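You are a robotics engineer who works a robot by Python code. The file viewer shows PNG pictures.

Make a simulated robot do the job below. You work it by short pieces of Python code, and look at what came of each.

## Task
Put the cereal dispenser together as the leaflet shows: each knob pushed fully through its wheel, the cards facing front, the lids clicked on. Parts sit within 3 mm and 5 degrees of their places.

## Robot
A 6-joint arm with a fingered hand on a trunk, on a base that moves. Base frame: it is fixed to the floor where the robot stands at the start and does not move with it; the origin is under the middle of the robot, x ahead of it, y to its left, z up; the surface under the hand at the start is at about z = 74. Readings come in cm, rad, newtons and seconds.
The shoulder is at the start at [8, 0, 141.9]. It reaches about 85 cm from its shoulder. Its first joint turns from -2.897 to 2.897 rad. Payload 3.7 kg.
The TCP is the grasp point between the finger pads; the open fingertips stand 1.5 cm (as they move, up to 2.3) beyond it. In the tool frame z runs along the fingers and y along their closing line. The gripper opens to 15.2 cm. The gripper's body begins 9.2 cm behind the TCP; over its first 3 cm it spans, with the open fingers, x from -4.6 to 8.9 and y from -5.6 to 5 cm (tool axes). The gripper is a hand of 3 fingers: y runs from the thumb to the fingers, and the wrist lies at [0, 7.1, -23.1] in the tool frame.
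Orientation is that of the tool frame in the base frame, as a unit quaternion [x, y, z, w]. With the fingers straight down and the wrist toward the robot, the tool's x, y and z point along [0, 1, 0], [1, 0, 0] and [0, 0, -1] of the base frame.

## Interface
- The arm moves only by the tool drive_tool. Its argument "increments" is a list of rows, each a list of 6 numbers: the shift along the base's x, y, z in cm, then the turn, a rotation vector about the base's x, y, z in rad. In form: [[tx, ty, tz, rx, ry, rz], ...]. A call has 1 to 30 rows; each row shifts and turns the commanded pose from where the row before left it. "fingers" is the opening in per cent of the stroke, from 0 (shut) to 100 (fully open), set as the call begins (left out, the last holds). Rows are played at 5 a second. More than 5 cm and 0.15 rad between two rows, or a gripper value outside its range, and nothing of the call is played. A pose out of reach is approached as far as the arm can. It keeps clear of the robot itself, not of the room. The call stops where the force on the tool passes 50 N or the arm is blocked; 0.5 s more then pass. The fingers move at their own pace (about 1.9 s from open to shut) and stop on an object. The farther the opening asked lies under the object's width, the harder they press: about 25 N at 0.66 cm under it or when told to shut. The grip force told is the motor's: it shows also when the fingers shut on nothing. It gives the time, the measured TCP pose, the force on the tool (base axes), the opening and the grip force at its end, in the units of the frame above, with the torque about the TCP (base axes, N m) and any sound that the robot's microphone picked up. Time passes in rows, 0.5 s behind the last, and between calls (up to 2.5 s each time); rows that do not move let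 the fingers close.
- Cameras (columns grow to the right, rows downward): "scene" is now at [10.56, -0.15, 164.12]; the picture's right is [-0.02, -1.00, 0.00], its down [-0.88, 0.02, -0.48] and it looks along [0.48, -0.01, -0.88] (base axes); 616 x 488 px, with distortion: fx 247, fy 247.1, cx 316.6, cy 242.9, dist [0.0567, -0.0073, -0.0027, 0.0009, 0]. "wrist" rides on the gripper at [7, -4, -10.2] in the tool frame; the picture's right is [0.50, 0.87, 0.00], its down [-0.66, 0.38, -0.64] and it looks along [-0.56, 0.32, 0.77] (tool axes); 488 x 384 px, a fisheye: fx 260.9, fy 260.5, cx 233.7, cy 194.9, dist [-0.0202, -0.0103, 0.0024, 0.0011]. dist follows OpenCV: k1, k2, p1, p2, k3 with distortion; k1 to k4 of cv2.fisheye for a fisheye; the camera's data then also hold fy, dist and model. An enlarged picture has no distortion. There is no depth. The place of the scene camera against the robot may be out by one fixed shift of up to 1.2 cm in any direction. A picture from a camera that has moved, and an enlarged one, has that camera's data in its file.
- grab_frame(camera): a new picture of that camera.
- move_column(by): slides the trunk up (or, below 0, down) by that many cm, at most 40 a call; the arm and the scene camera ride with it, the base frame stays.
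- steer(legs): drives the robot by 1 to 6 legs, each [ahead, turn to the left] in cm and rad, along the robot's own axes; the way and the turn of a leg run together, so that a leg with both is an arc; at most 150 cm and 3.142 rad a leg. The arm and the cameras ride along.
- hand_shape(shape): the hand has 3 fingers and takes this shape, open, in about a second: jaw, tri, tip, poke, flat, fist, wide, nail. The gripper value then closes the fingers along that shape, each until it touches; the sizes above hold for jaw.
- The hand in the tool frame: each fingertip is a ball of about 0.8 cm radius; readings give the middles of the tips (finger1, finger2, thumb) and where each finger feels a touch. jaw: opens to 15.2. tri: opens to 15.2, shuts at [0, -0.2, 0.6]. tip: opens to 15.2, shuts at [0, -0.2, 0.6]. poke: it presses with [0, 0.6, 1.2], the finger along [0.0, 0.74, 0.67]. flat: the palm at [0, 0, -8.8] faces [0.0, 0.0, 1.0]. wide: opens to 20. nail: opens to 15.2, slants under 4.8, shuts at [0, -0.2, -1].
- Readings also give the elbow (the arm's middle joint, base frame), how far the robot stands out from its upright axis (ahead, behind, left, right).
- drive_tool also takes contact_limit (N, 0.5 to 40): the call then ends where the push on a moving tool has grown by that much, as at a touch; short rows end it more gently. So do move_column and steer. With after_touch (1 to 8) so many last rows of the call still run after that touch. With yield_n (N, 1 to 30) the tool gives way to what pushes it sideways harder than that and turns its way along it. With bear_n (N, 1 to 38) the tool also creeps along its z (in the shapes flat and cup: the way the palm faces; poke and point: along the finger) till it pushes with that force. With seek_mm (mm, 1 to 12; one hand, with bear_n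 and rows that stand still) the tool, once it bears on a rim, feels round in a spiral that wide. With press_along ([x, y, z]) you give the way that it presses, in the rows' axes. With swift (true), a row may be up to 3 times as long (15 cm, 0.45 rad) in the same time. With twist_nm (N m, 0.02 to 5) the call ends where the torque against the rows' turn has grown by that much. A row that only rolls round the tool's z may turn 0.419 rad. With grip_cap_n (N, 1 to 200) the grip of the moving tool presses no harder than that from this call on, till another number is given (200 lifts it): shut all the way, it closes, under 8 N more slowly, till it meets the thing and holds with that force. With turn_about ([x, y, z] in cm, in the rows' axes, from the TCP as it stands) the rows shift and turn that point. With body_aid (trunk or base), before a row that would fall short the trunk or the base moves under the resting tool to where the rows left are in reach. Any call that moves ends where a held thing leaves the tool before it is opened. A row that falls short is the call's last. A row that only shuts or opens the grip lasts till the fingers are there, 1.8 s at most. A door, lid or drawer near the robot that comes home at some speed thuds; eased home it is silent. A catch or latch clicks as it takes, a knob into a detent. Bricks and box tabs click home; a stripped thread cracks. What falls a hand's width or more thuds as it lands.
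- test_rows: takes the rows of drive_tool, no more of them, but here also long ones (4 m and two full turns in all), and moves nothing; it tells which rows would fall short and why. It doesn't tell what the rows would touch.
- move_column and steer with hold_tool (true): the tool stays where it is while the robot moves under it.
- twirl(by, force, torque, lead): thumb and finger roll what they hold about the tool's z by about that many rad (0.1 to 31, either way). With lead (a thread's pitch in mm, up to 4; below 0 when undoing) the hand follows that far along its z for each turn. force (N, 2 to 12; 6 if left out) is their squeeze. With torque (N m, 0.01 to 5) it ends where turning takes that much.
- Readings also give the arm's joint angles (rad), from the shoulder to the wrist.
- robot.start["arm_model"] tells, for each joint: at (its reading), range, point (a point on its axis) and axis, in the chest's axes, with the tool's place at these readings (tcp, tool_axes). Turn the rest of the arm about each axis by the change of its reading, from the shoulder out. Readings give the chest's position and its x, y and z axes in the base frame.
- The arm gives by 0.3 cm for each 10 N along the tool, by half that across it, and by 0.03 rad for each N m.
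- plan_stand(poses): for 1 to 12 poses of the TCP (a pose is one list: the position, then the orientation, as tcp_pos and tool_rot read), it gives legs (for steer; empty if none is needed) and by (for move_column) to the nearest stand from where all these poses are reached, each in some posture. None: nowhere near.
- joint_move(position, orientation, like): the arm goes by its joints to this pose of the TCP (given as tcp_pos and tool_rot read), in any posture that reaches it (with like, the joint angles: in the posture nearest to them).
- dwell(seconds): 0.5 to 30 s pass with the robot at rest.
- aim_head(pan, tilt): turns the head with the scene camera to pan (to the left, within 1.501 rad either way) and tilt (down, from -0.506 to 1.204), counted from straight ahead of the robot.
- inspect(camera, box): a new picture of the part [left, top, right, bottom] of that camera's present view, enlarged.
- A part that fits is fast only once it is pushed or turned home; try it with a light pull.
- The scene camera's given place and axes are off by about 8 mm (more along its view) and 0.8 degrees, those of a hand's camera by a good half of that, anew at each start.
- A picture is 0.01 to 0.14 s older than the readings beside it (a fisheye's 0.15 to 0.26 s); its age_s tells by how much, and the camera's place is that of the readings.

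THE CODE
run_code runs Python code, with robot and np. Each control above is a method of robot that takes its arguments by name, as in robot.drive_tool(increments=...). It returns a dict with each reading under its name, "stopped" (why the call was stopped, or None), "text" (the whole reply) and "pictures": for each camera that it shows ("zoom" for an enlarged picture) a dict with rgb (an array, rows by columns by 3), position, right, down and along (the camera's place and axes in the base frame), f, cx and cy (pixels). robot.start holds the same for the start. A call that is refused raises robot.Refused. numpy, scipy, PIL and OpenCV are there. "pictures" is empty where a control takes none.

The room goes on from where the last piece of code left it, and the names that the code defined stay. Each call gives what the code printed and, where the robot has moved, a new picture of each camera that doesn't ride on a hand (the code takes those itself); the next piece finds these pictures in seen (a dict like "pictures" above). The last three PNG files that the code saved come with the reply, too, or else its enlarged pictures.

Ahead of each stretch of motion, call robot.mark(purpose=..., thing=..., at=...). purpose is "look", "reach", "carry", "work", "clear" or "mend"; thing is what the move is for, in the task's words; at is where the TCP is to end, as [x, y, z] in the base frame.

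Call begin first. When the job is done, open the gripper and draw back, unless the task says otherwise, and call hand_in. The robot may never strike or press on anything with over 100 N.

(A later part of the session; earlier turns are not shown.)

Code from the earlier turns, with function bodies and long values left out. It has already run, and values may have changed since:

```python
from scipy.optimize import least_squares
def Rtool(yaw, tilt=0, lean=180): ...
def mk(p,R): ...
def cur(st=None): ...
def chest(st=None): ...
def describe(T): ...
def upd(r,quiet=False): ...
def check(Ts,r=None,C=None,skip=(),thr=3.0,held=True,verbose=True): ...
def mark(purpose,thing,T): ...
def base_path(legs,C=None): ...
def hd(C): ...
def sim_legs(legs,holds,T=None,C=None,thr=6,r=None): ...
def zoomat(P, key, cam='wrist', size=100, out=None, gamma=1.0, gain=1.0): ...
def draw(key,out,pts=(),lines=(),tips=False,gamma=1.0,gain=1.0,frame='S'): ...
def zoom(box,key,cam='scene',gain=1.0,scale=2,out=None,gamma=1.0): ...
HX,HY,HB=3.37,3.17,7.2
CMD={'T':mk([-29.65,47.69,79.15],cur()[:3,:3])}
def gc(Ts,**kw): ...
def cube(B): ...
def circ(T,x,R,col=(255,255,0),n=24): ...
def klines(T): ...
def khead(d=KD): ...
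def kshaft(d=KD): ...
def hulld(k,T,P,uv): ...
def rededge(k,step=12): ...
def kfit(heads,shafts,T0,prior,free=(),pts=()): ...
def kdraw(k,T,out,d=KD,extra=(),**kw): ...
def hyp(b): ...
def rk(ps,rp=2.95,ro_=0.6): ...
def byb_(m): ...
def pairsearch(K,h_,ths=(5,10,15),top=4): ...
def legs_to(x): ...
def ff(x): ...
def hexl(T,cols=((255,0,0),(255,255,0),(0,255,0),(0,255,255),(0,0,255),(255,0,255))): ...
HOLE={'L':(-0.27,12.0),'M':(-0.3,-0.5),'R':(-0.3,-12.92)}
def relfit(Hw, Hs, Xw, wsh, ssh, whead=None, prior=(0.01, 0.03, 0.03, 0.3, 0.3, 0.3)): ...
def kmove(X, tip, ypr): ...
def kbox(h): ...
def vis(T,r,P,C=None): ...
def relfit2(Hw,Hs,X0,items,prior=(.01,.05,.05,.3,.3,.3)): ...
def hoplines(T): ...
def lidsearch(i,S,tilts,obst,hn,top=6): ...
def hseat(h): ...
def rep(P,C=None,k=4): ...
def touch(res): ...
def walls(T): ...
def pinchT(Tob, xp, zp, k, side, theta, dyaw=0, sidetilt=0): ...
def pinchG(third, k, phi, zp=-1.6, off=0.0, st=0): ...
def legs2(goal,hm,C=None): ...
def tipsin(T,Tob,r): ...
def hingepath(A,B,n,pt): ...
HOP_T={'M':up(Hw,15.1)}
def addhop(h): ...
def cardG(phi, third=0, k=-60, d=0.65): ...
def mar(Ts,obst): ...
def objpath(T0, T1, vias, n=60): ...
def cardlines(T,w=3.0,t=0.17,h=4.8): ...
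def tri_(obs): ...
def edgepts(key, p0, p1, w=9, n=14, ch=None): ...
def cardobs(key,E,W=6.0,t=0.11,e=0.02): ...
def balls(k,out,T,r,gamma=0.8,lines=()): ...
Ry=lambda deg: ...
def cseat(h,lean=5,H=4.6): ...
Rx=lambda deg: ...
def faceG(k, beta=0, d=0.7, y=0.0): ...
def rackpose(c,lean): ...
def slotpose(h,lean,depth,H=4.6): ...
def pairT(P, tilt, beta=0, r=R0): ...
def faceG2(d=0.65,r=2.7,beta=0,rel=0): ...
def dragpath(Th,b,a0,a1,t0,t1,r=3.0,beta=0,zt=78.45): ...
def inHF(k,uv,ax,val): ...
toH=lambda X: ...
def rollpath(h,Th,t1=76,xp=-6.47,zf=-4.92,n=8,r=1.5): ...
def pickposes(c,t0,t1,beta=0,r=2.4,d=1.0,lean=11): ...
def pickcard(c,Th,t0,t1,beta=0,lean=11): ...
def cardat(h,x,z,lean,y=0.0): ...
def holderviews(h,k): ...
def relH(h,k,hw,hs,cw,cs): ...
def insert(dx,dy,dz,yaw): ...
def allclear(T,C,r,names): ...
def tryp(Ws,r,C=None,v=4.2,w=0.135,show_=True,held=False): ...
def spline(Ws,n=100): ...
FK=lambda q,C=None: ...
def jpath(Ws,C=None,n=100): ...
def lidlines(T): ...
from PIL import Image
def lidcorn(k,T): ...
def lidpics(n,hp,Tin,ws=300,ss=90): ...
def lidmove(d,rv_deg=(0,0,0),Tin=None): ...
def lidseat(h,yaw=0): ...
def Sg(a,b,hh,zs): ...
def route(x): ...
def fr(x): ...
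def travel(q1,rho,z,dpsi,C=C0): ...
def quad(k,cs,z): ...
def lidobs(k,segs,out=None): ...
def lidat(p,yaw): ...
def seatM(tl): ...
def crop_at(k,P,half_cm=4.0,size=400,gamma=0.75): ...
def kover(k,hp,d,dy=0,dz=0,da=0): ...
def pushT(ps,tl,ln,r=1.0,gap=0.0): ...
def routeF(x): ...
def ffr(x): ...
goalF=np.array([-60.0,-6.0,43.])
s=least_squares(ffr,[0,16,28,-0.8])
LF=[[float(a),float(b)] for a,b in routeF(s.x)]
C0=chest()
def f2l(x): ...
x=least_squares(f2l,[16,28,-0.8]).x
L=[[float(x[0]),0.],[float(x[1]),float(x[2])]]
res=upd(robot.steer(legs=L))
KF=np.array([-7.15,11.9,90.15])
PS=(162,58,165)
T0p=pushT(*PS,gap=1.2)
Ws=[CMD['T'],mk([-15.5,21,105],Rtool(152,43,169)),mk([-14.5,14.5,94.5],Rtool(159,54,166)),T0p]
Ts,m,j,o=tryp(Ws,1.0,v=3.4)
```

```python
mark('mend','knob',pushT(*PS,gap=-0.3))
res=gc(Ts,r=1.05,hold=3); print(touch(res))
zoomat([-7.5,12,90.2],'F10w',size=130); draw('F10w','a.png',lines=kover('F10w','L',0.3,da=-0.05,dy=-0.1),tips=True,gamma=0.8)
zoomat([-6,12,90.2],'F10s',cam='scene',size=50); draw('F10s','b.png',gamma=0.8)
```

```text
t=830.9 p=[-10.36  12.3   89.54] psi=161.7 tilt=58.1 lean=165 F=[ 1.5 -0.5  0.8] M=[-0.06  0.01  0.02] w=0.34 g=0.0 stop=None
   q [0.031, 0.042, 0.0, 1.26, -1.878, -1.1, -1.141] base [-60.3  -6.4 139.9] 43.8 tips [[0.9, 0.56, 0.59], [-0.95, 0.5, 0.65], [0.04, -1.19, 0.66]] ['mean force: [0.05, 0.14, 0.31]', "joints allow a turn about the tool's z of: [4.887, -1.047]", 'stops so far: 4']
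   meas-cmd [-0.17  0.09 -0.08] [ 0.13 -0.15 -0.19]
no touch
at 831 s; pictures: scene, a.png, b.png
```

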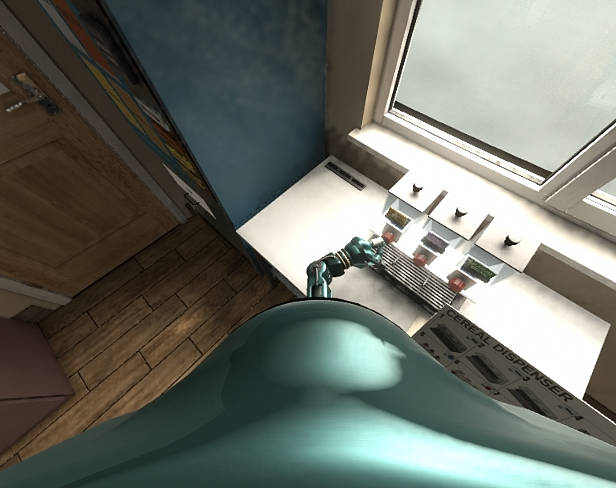

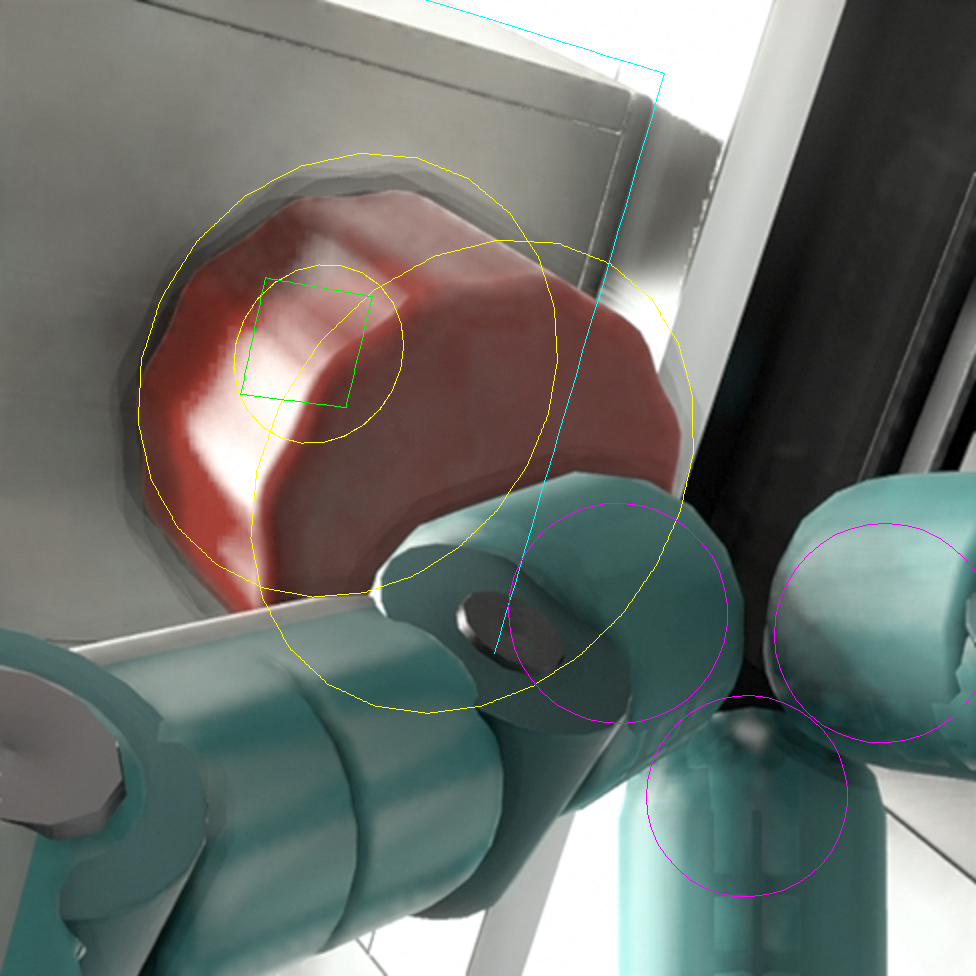

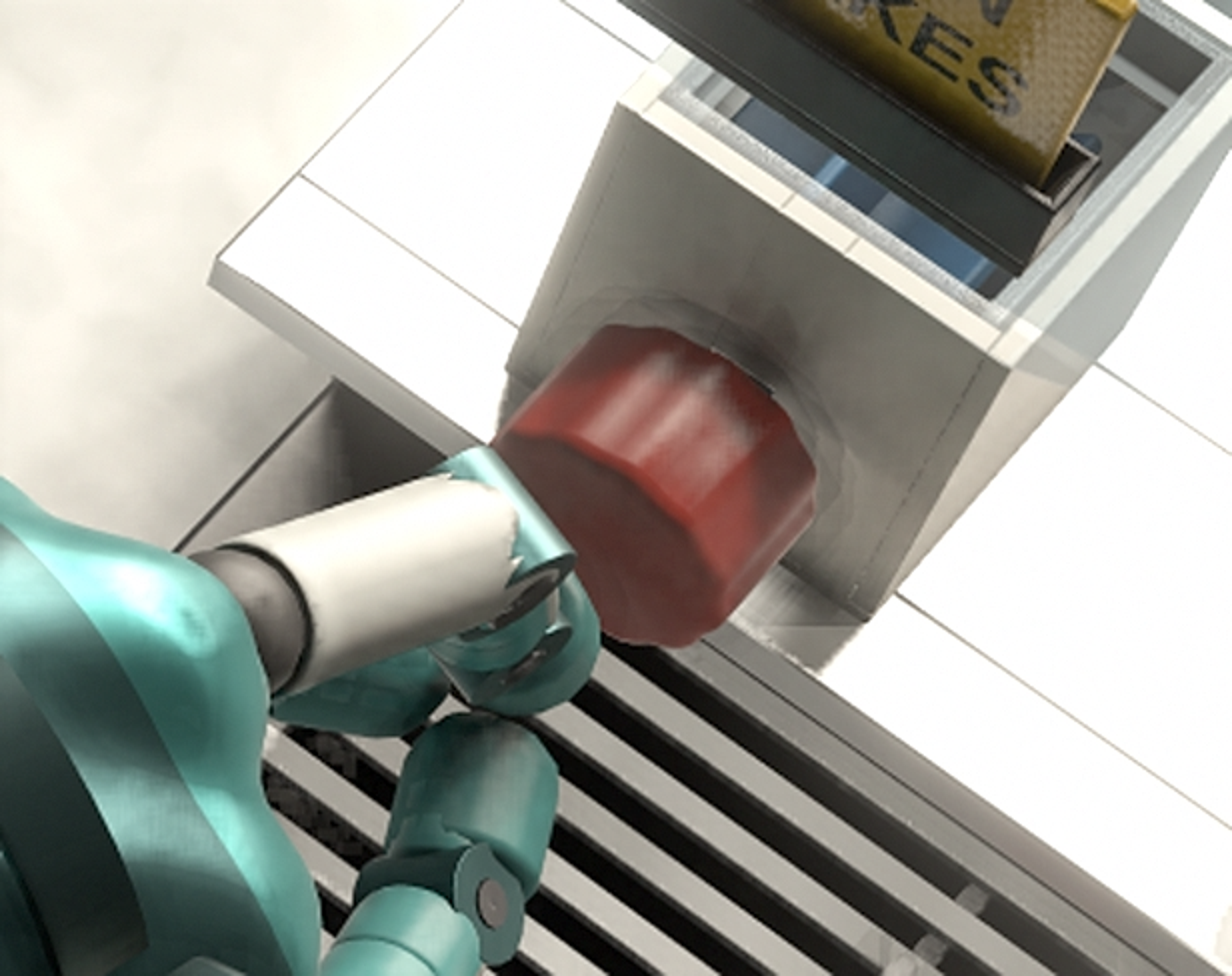

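```python
A=CMD['T']; p0=cur()[:3,3].copy()
def fw(d): return mk(A[:3,3]+[d,0,0],A[:3,:3])
mark('mend','knob',fw(1.7))
res=gc([fw(d) for d in [0.4,0.75]+list(np.arange(0.9,2.45,0.12))],hold=2,contact_limit=2.5); print(touch(res),(cur()[:3,3]-p0).round(2))
zoomat([-7.5,12,90.2],'F11w',size=130); draw('F11w','a.png',gamma=0.8)
zoomat([-6,12,90.2],'F11s',cam='scene',size=50); draw('F11s','b.png',gamma=0.8)
```

```text
t=833.9 p=[-8.58 12.39 89.63] psi=161.7 tilt=58.1 lean=165 F=[-2.2  0.5 -0.8] M=[-0.01  0.03 -0.02] w=0.44 g=0.1 stop=stopped in row 12: the force on the tool changed by as much as was asked; the commanded pose now lies on the row's line, as far along as the tool got
   q [0.07, 0.082, 0.0, 1.213, -1.899, -1.066, -1.119] base [-60.4  -6.4 139.9] 43.8 tips [[0.9, 0.56, 0.59], [-0.95, 0.5, 0.65], [-0.02, -0.96, 0.6]] ['touch: [-, -, [-0.52, -1.13, 1.51]]', "joints allow a turn about the tool's z of: [4.887, -1.047]", 'stops so far: 4', "stopped in row 12: the force on the tool changed by as much as was asked; the commanded pose now lies on the row's line, as far along as the tool got"]
   meas-cmd [-0.73  0.17  0.01] [ 0.13 -0.15 -0.19]
 [-, -, [-0.52, -1.13, 1.51]] [1.77 0.08 0.09]
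at 834 s; pictures: scene, a.png, b.png
```

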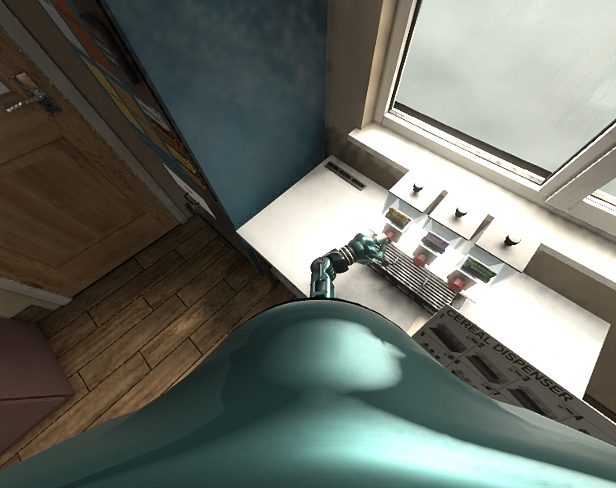

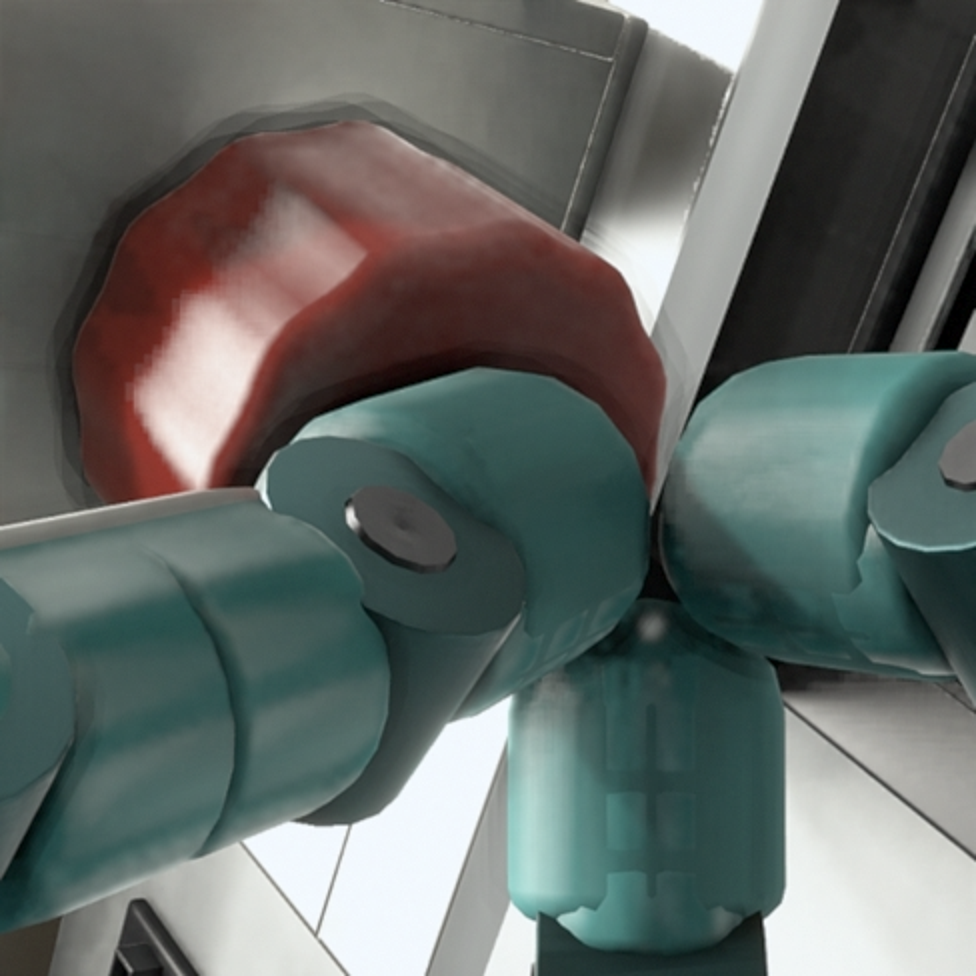

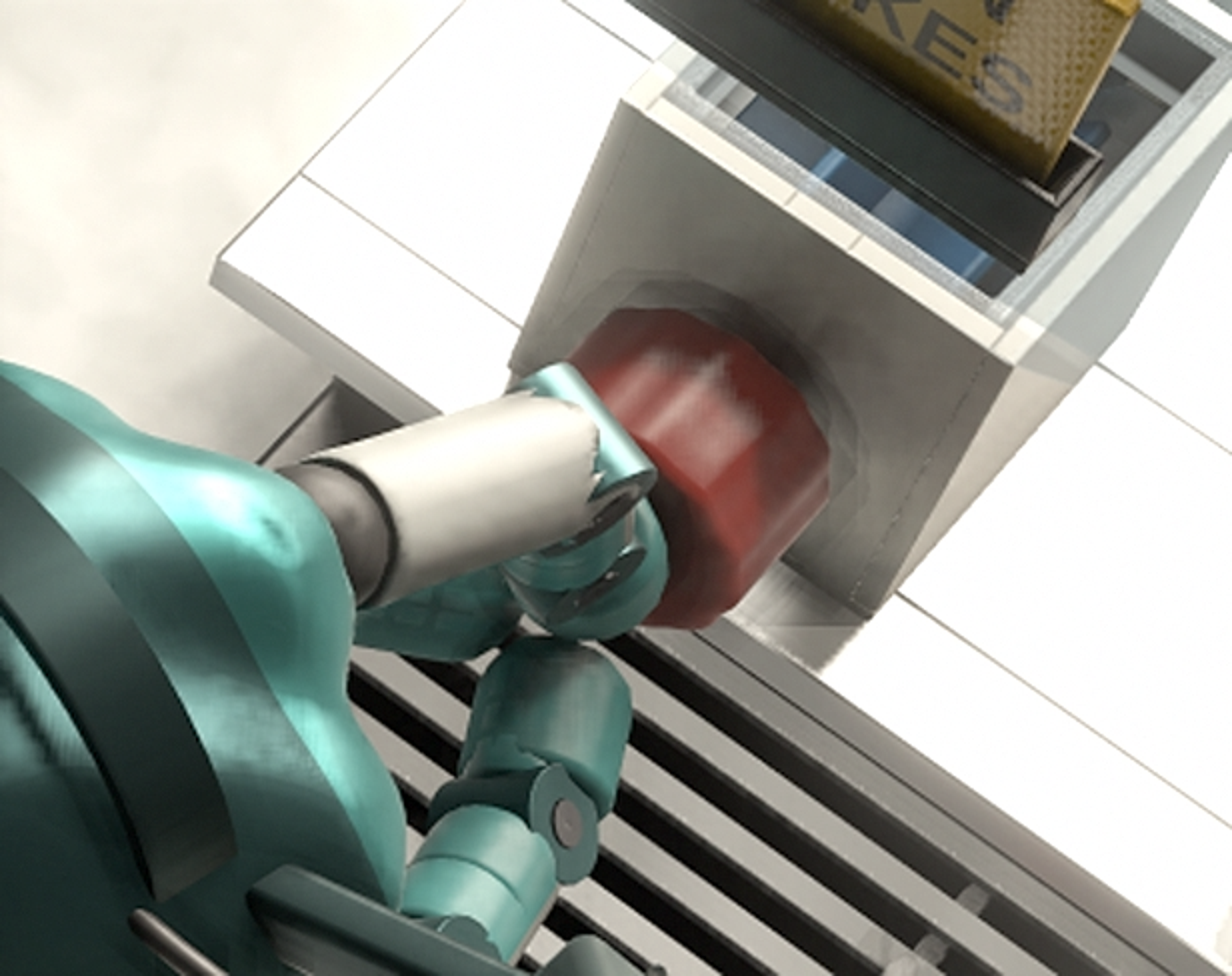

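```python
A=CMD['T']
Tend=mk([-21,21,101],Rtool(156,48,168))
Ws=[fw(-1.6),mk(A[:3,3]+[-6,1.5,2.2],Rtool(161,56,165)),Tend]
Ts,m,j,o=tryp(Ws,3.0,v=3.2,show_=False)
assert m>0.1 and j<0.3
mark('clear','knob',Tend)
res=gc([fw(-0.25),fw(-0.8),fw(-1.6),Ts[0]])
res=gc(Ts[1:],r=4.0,hold=2)
zoomat([-6,12,90.2],'F12s',cam='scene',size=50); draw('F12s','a.png',gamma=0.8)
zoomat([-3,0,97],'F12',cam='scene',size=185); draw('F12','b.png',gamma=0.9)
zoomat([-6.4,0,103.5],'F12c',cam='scene',size=130)
draw('F12c','c.png',lines=sum([cardlines(HOP_T[x]@mk([-6.02,0.03,-4.14],np.eye(3)),t=.2,h=4.3) for x in 'LMR'],[]),gamma=0.8)
```

```text
n=8 min margin 0.50 at 7 q=[-0.382  0.034  0.     1.874 -1.501 -1.509 -1.756] maxjump 0.12 end q=[-0.382  0.034  0.     1.874 -1.501 -1.509 -1.756] clear: {'KL': (2.07, 'fing2', 0)}
t=835.3 p=[-11.61  12.94  90.1 ] psi=162.1 tilt=57.2 lean=165 F=[ 0.1  0.2 -1. ] M=[ 0.01 -0.04  0.02] w=0.39 g=0.0 stop=None
   q [-0.012, 0.012, 0.0, 1.326, -1.833, -1.124, -1.201] base [-60.3  -6.4 139.9] 43.8 tips [[0.9, 0.56, 0.59], [-0.95, 0.5, 0.65], [0.06, -1.12, 0.51]] ["joints allow a turn about the tool's z of: [4.712, -1.047]", 'stops so far: 4']
   meas-cmd [ 0.09  0.15 -0.15] [-0.2   0.28  0.4 ]
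t=837.3 p=[-20.97  20.97 101.02] psi=156.2 tilt=47.8 lean=168 F=[ 0.4 -0.5  0.9] M=[ 0.    0.03 -0.01] w=6.24 g=0.0 stop=None
   q [-0.382, 0.028, 0.0, 1.876, -1.497, -1.506, -1.756] base [-60.3  -6.4 139.9] 43.8 tips [[3.52, 1.95, 0.59], [-3.48, 2.02, 0.63], [-0.03, -4.01, 0.6]] ['mean force: [-0.13, 0.09, 0.2]', "joints allow a turn about the tool's z of: [0.698, -1.047]", 'stops so far: 4']
   meas-cmd [ 0.03 -0.03  0.02] [-0.08  0.19  0.16]
at 837 s; pictures: scene, a.png, b.png, c.png
```

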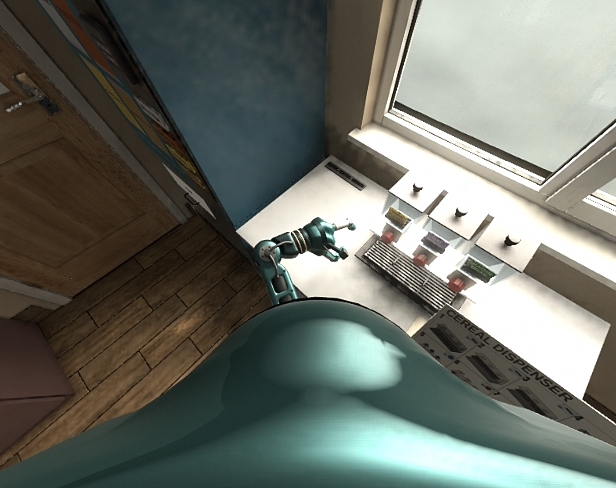

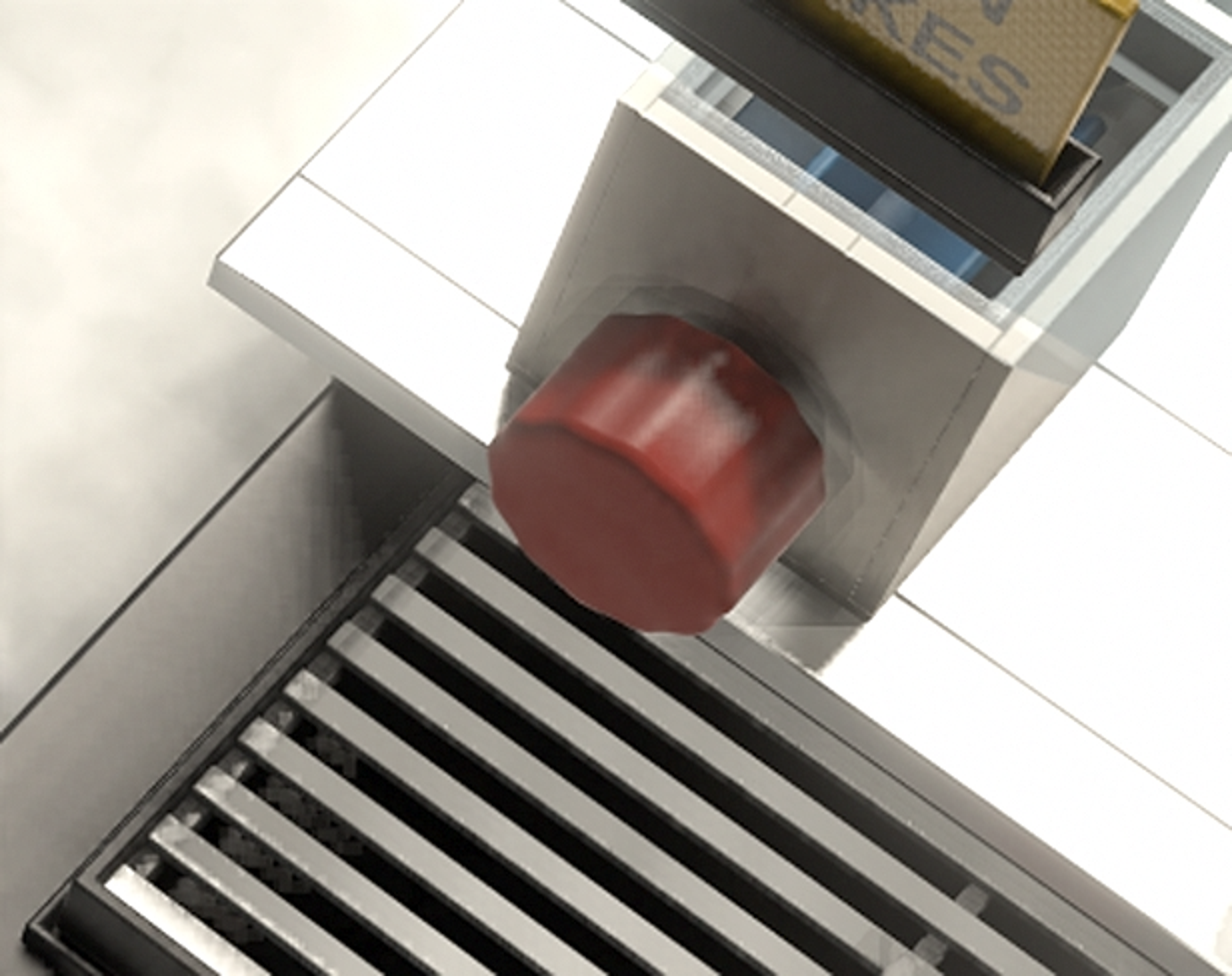

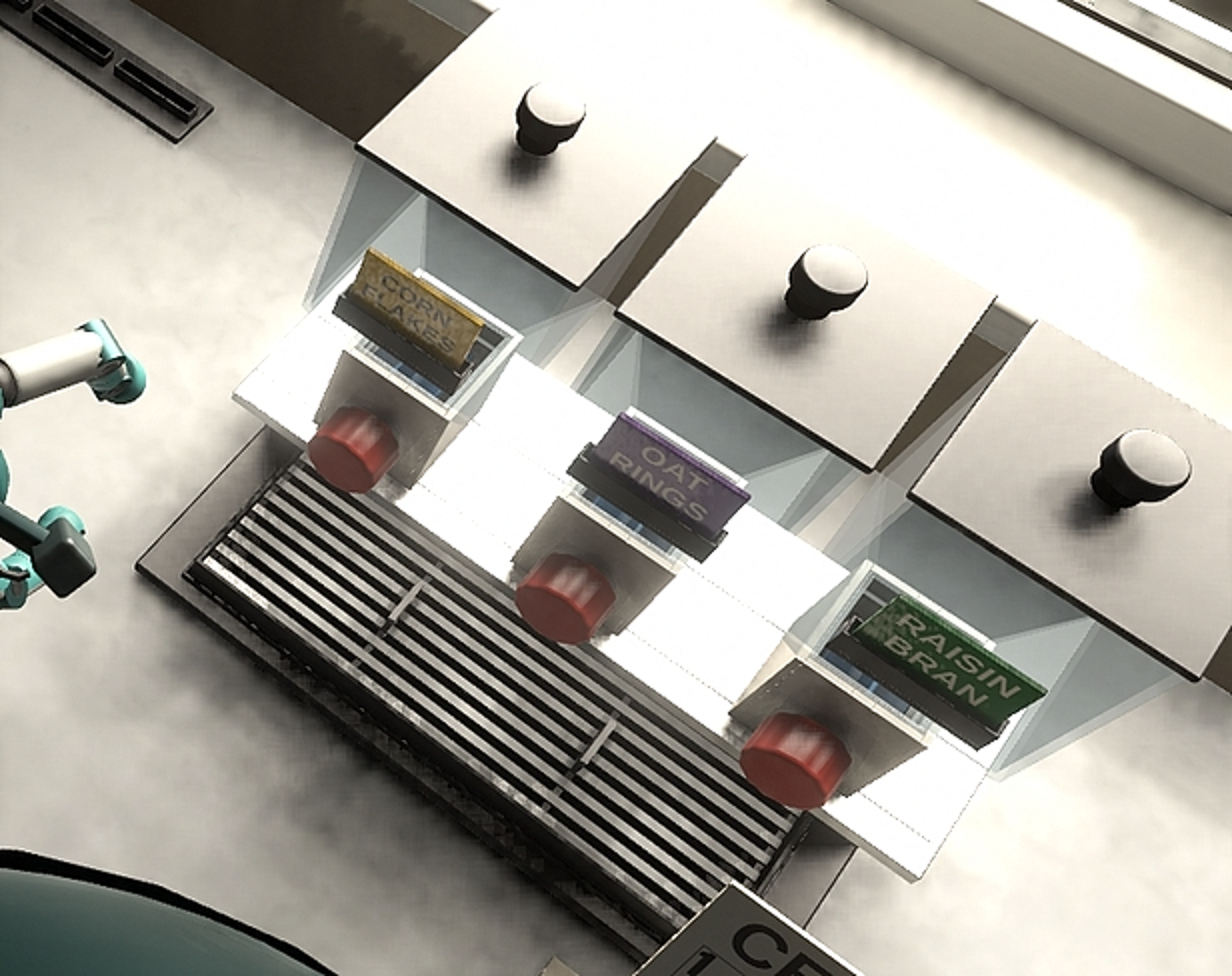

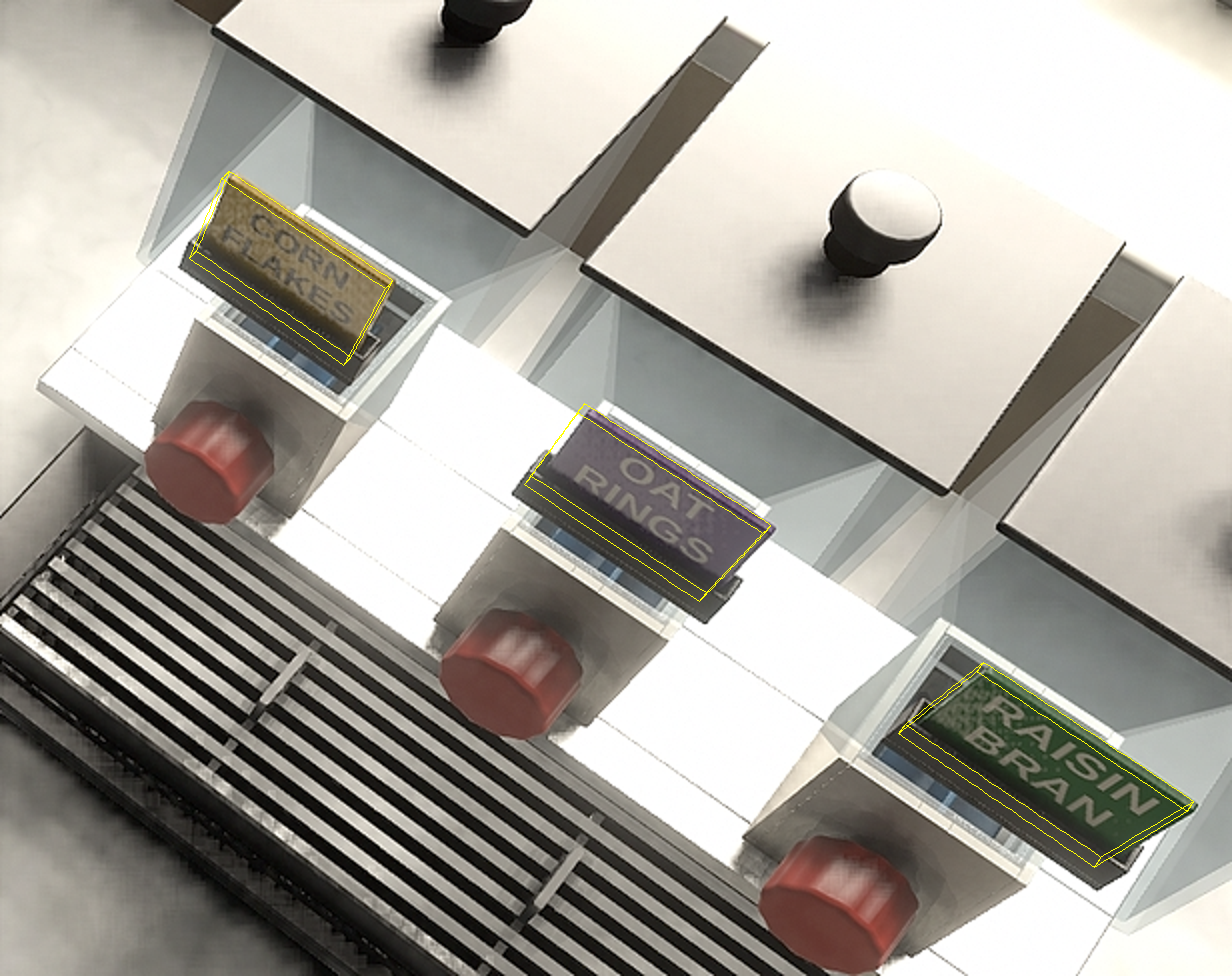

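```python
Mo=Image.new('RGB',(1800,1200))
for i,hp in enumerate('LMR'):
    k='G'+hp; zoomat([-5,HOLE[hp][1],91],k,cam='scene',size=50)
    draw(k,'t.png',lines=kover(k,hp,0.0,da=-0.0,dy=-0.15)+[([HOLE[hp][0]-HX,HOLE[hp][1]-3.3,94.3],[HOLE[hp][0]-HX,HOLE[hp][1]+3.0,94.3],(0,255,255))],gamma=0.8)
    Image.open('t.png').save('abc'[i]+'.png')
```

```text
at 837 s; pictures: b.png, t.png, c.png
```

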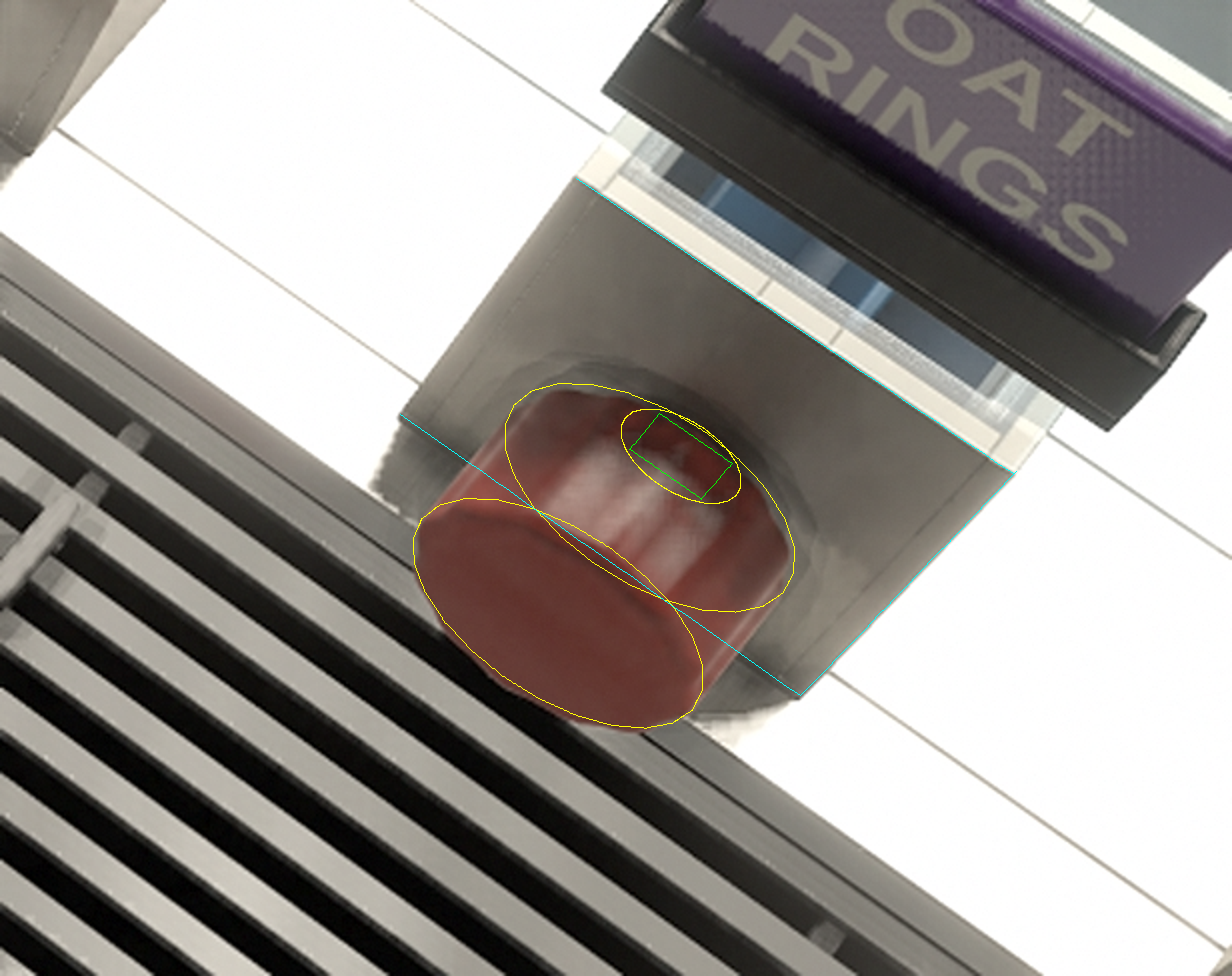

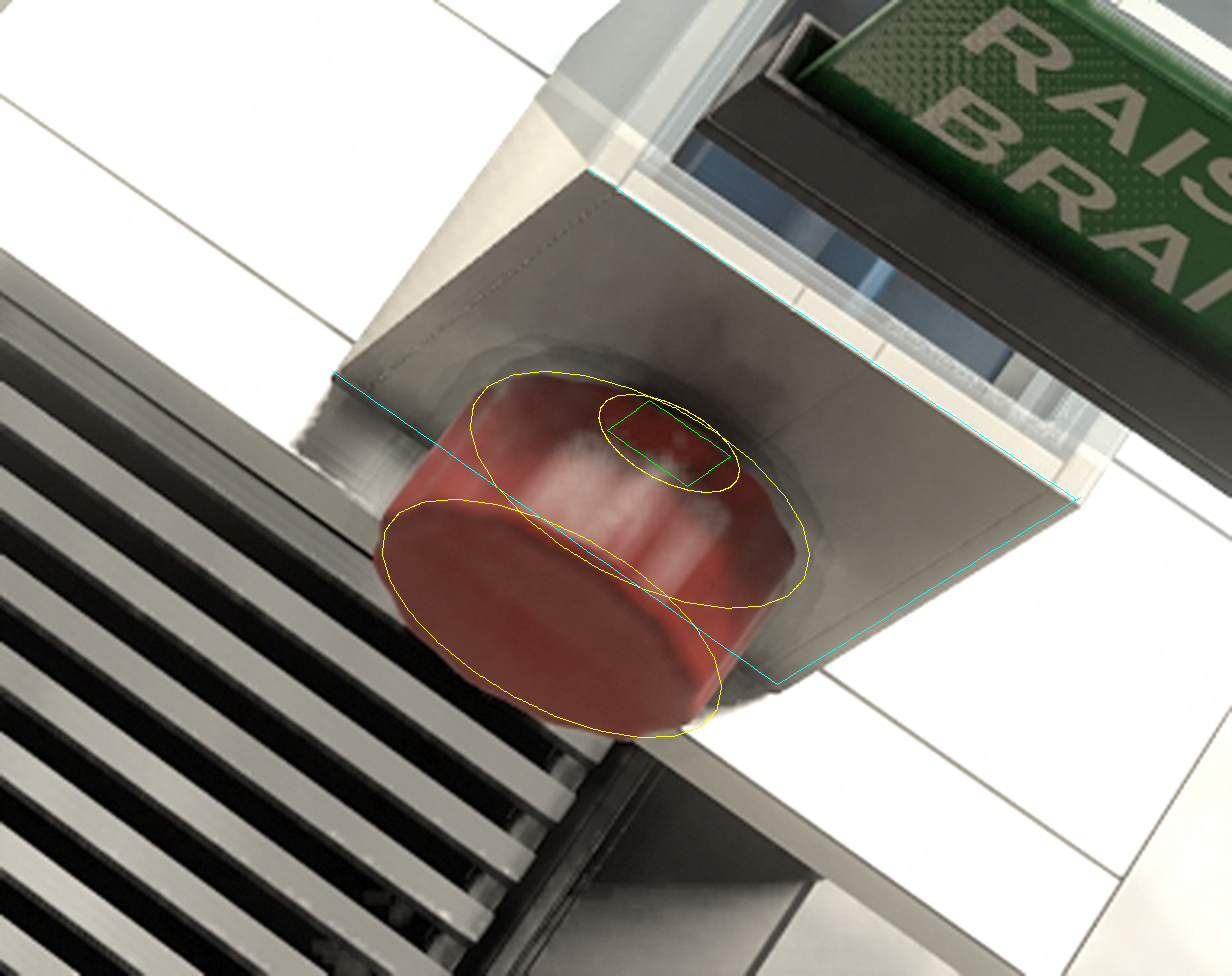

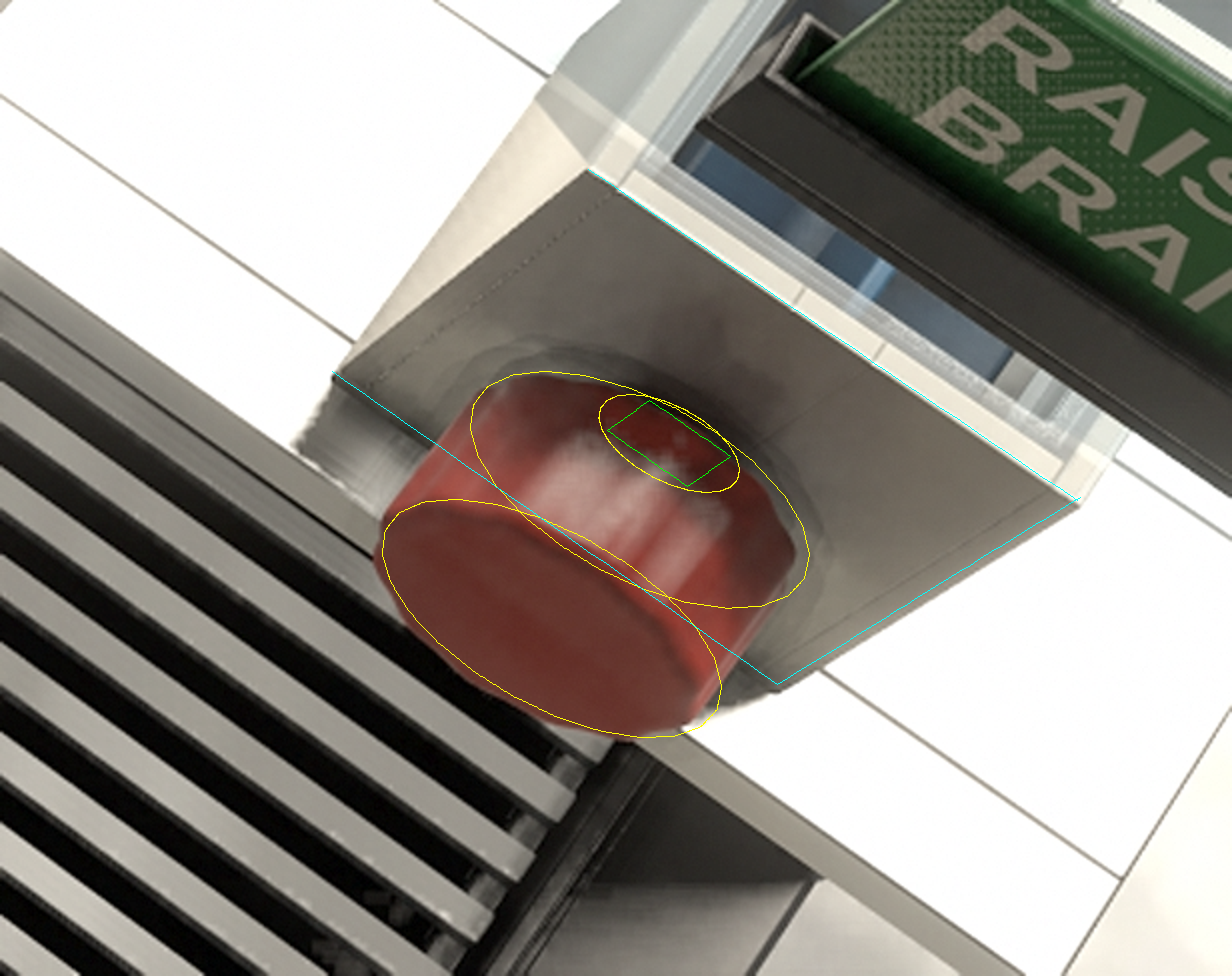

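```python
hp='L';k='GL'
draw(k,'a.png',lines=kover(k,hp,0.0,da=-0.0,dy=-0.15)+[([HOLE[hp][0]-HX,HOLE[hp][1]-3.3,94.3],[HOLE[hp][0]-HX,HOLE[hp][1]+3.0,94.3],(0,255,255))],gamma=0.8)
zoomat([-6,1,76],'Gt',cam='scene',size=135); draw('Gt','b.png',gamma=0.65)
zoomat([-6,10,92],'Gw',size=330); draw('Gw','c.png',gamma=0.85)
```

```text
at 837 s; pictures: a.png, b.png, c.png
```

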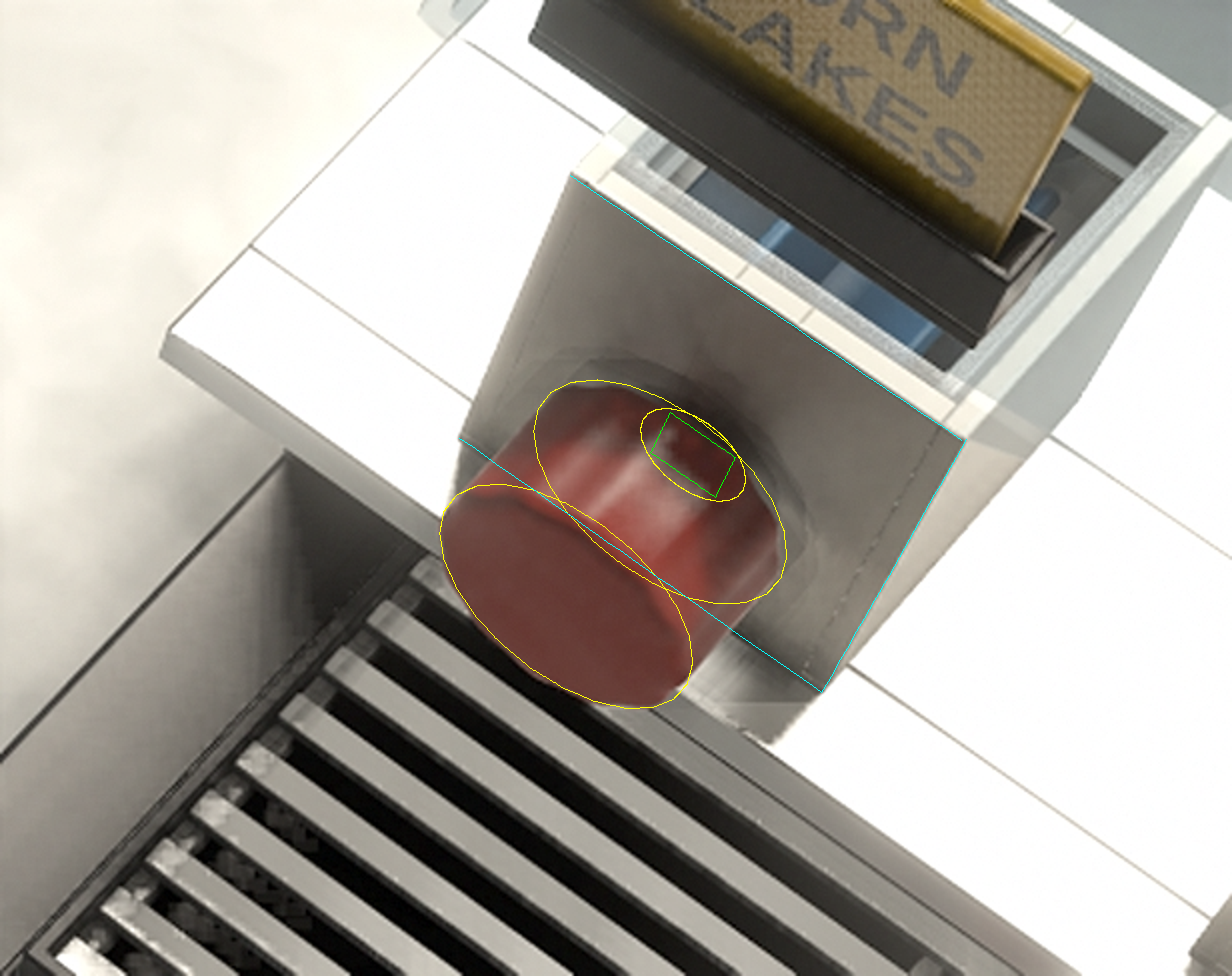

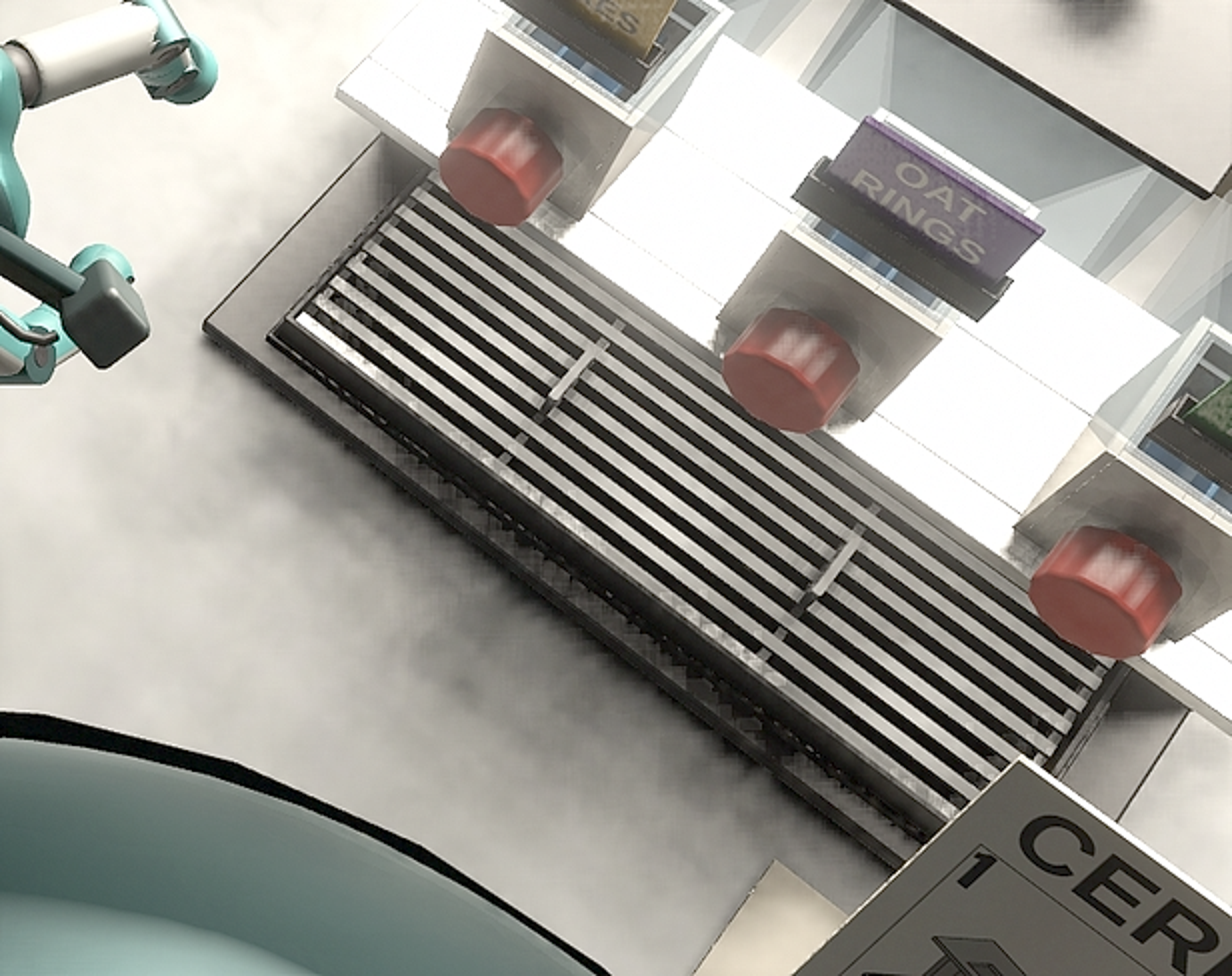

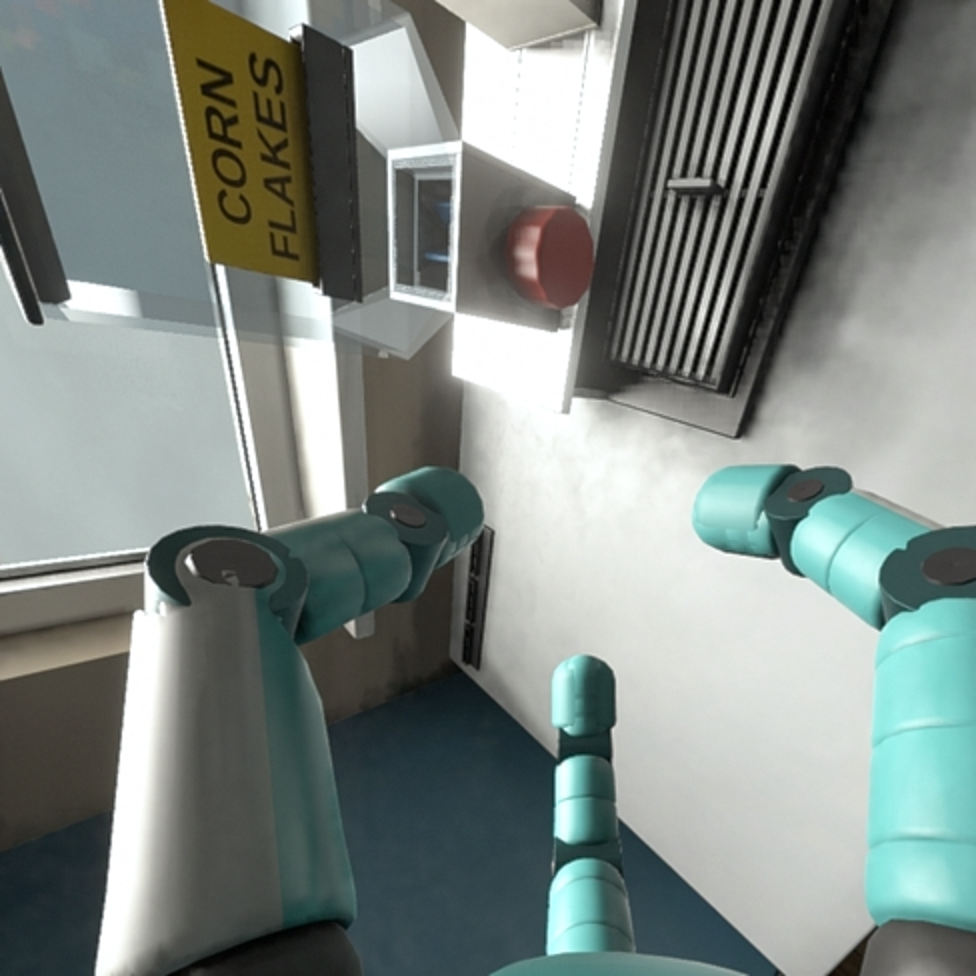

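Request:
hand_in()

```text
Handed in.
```

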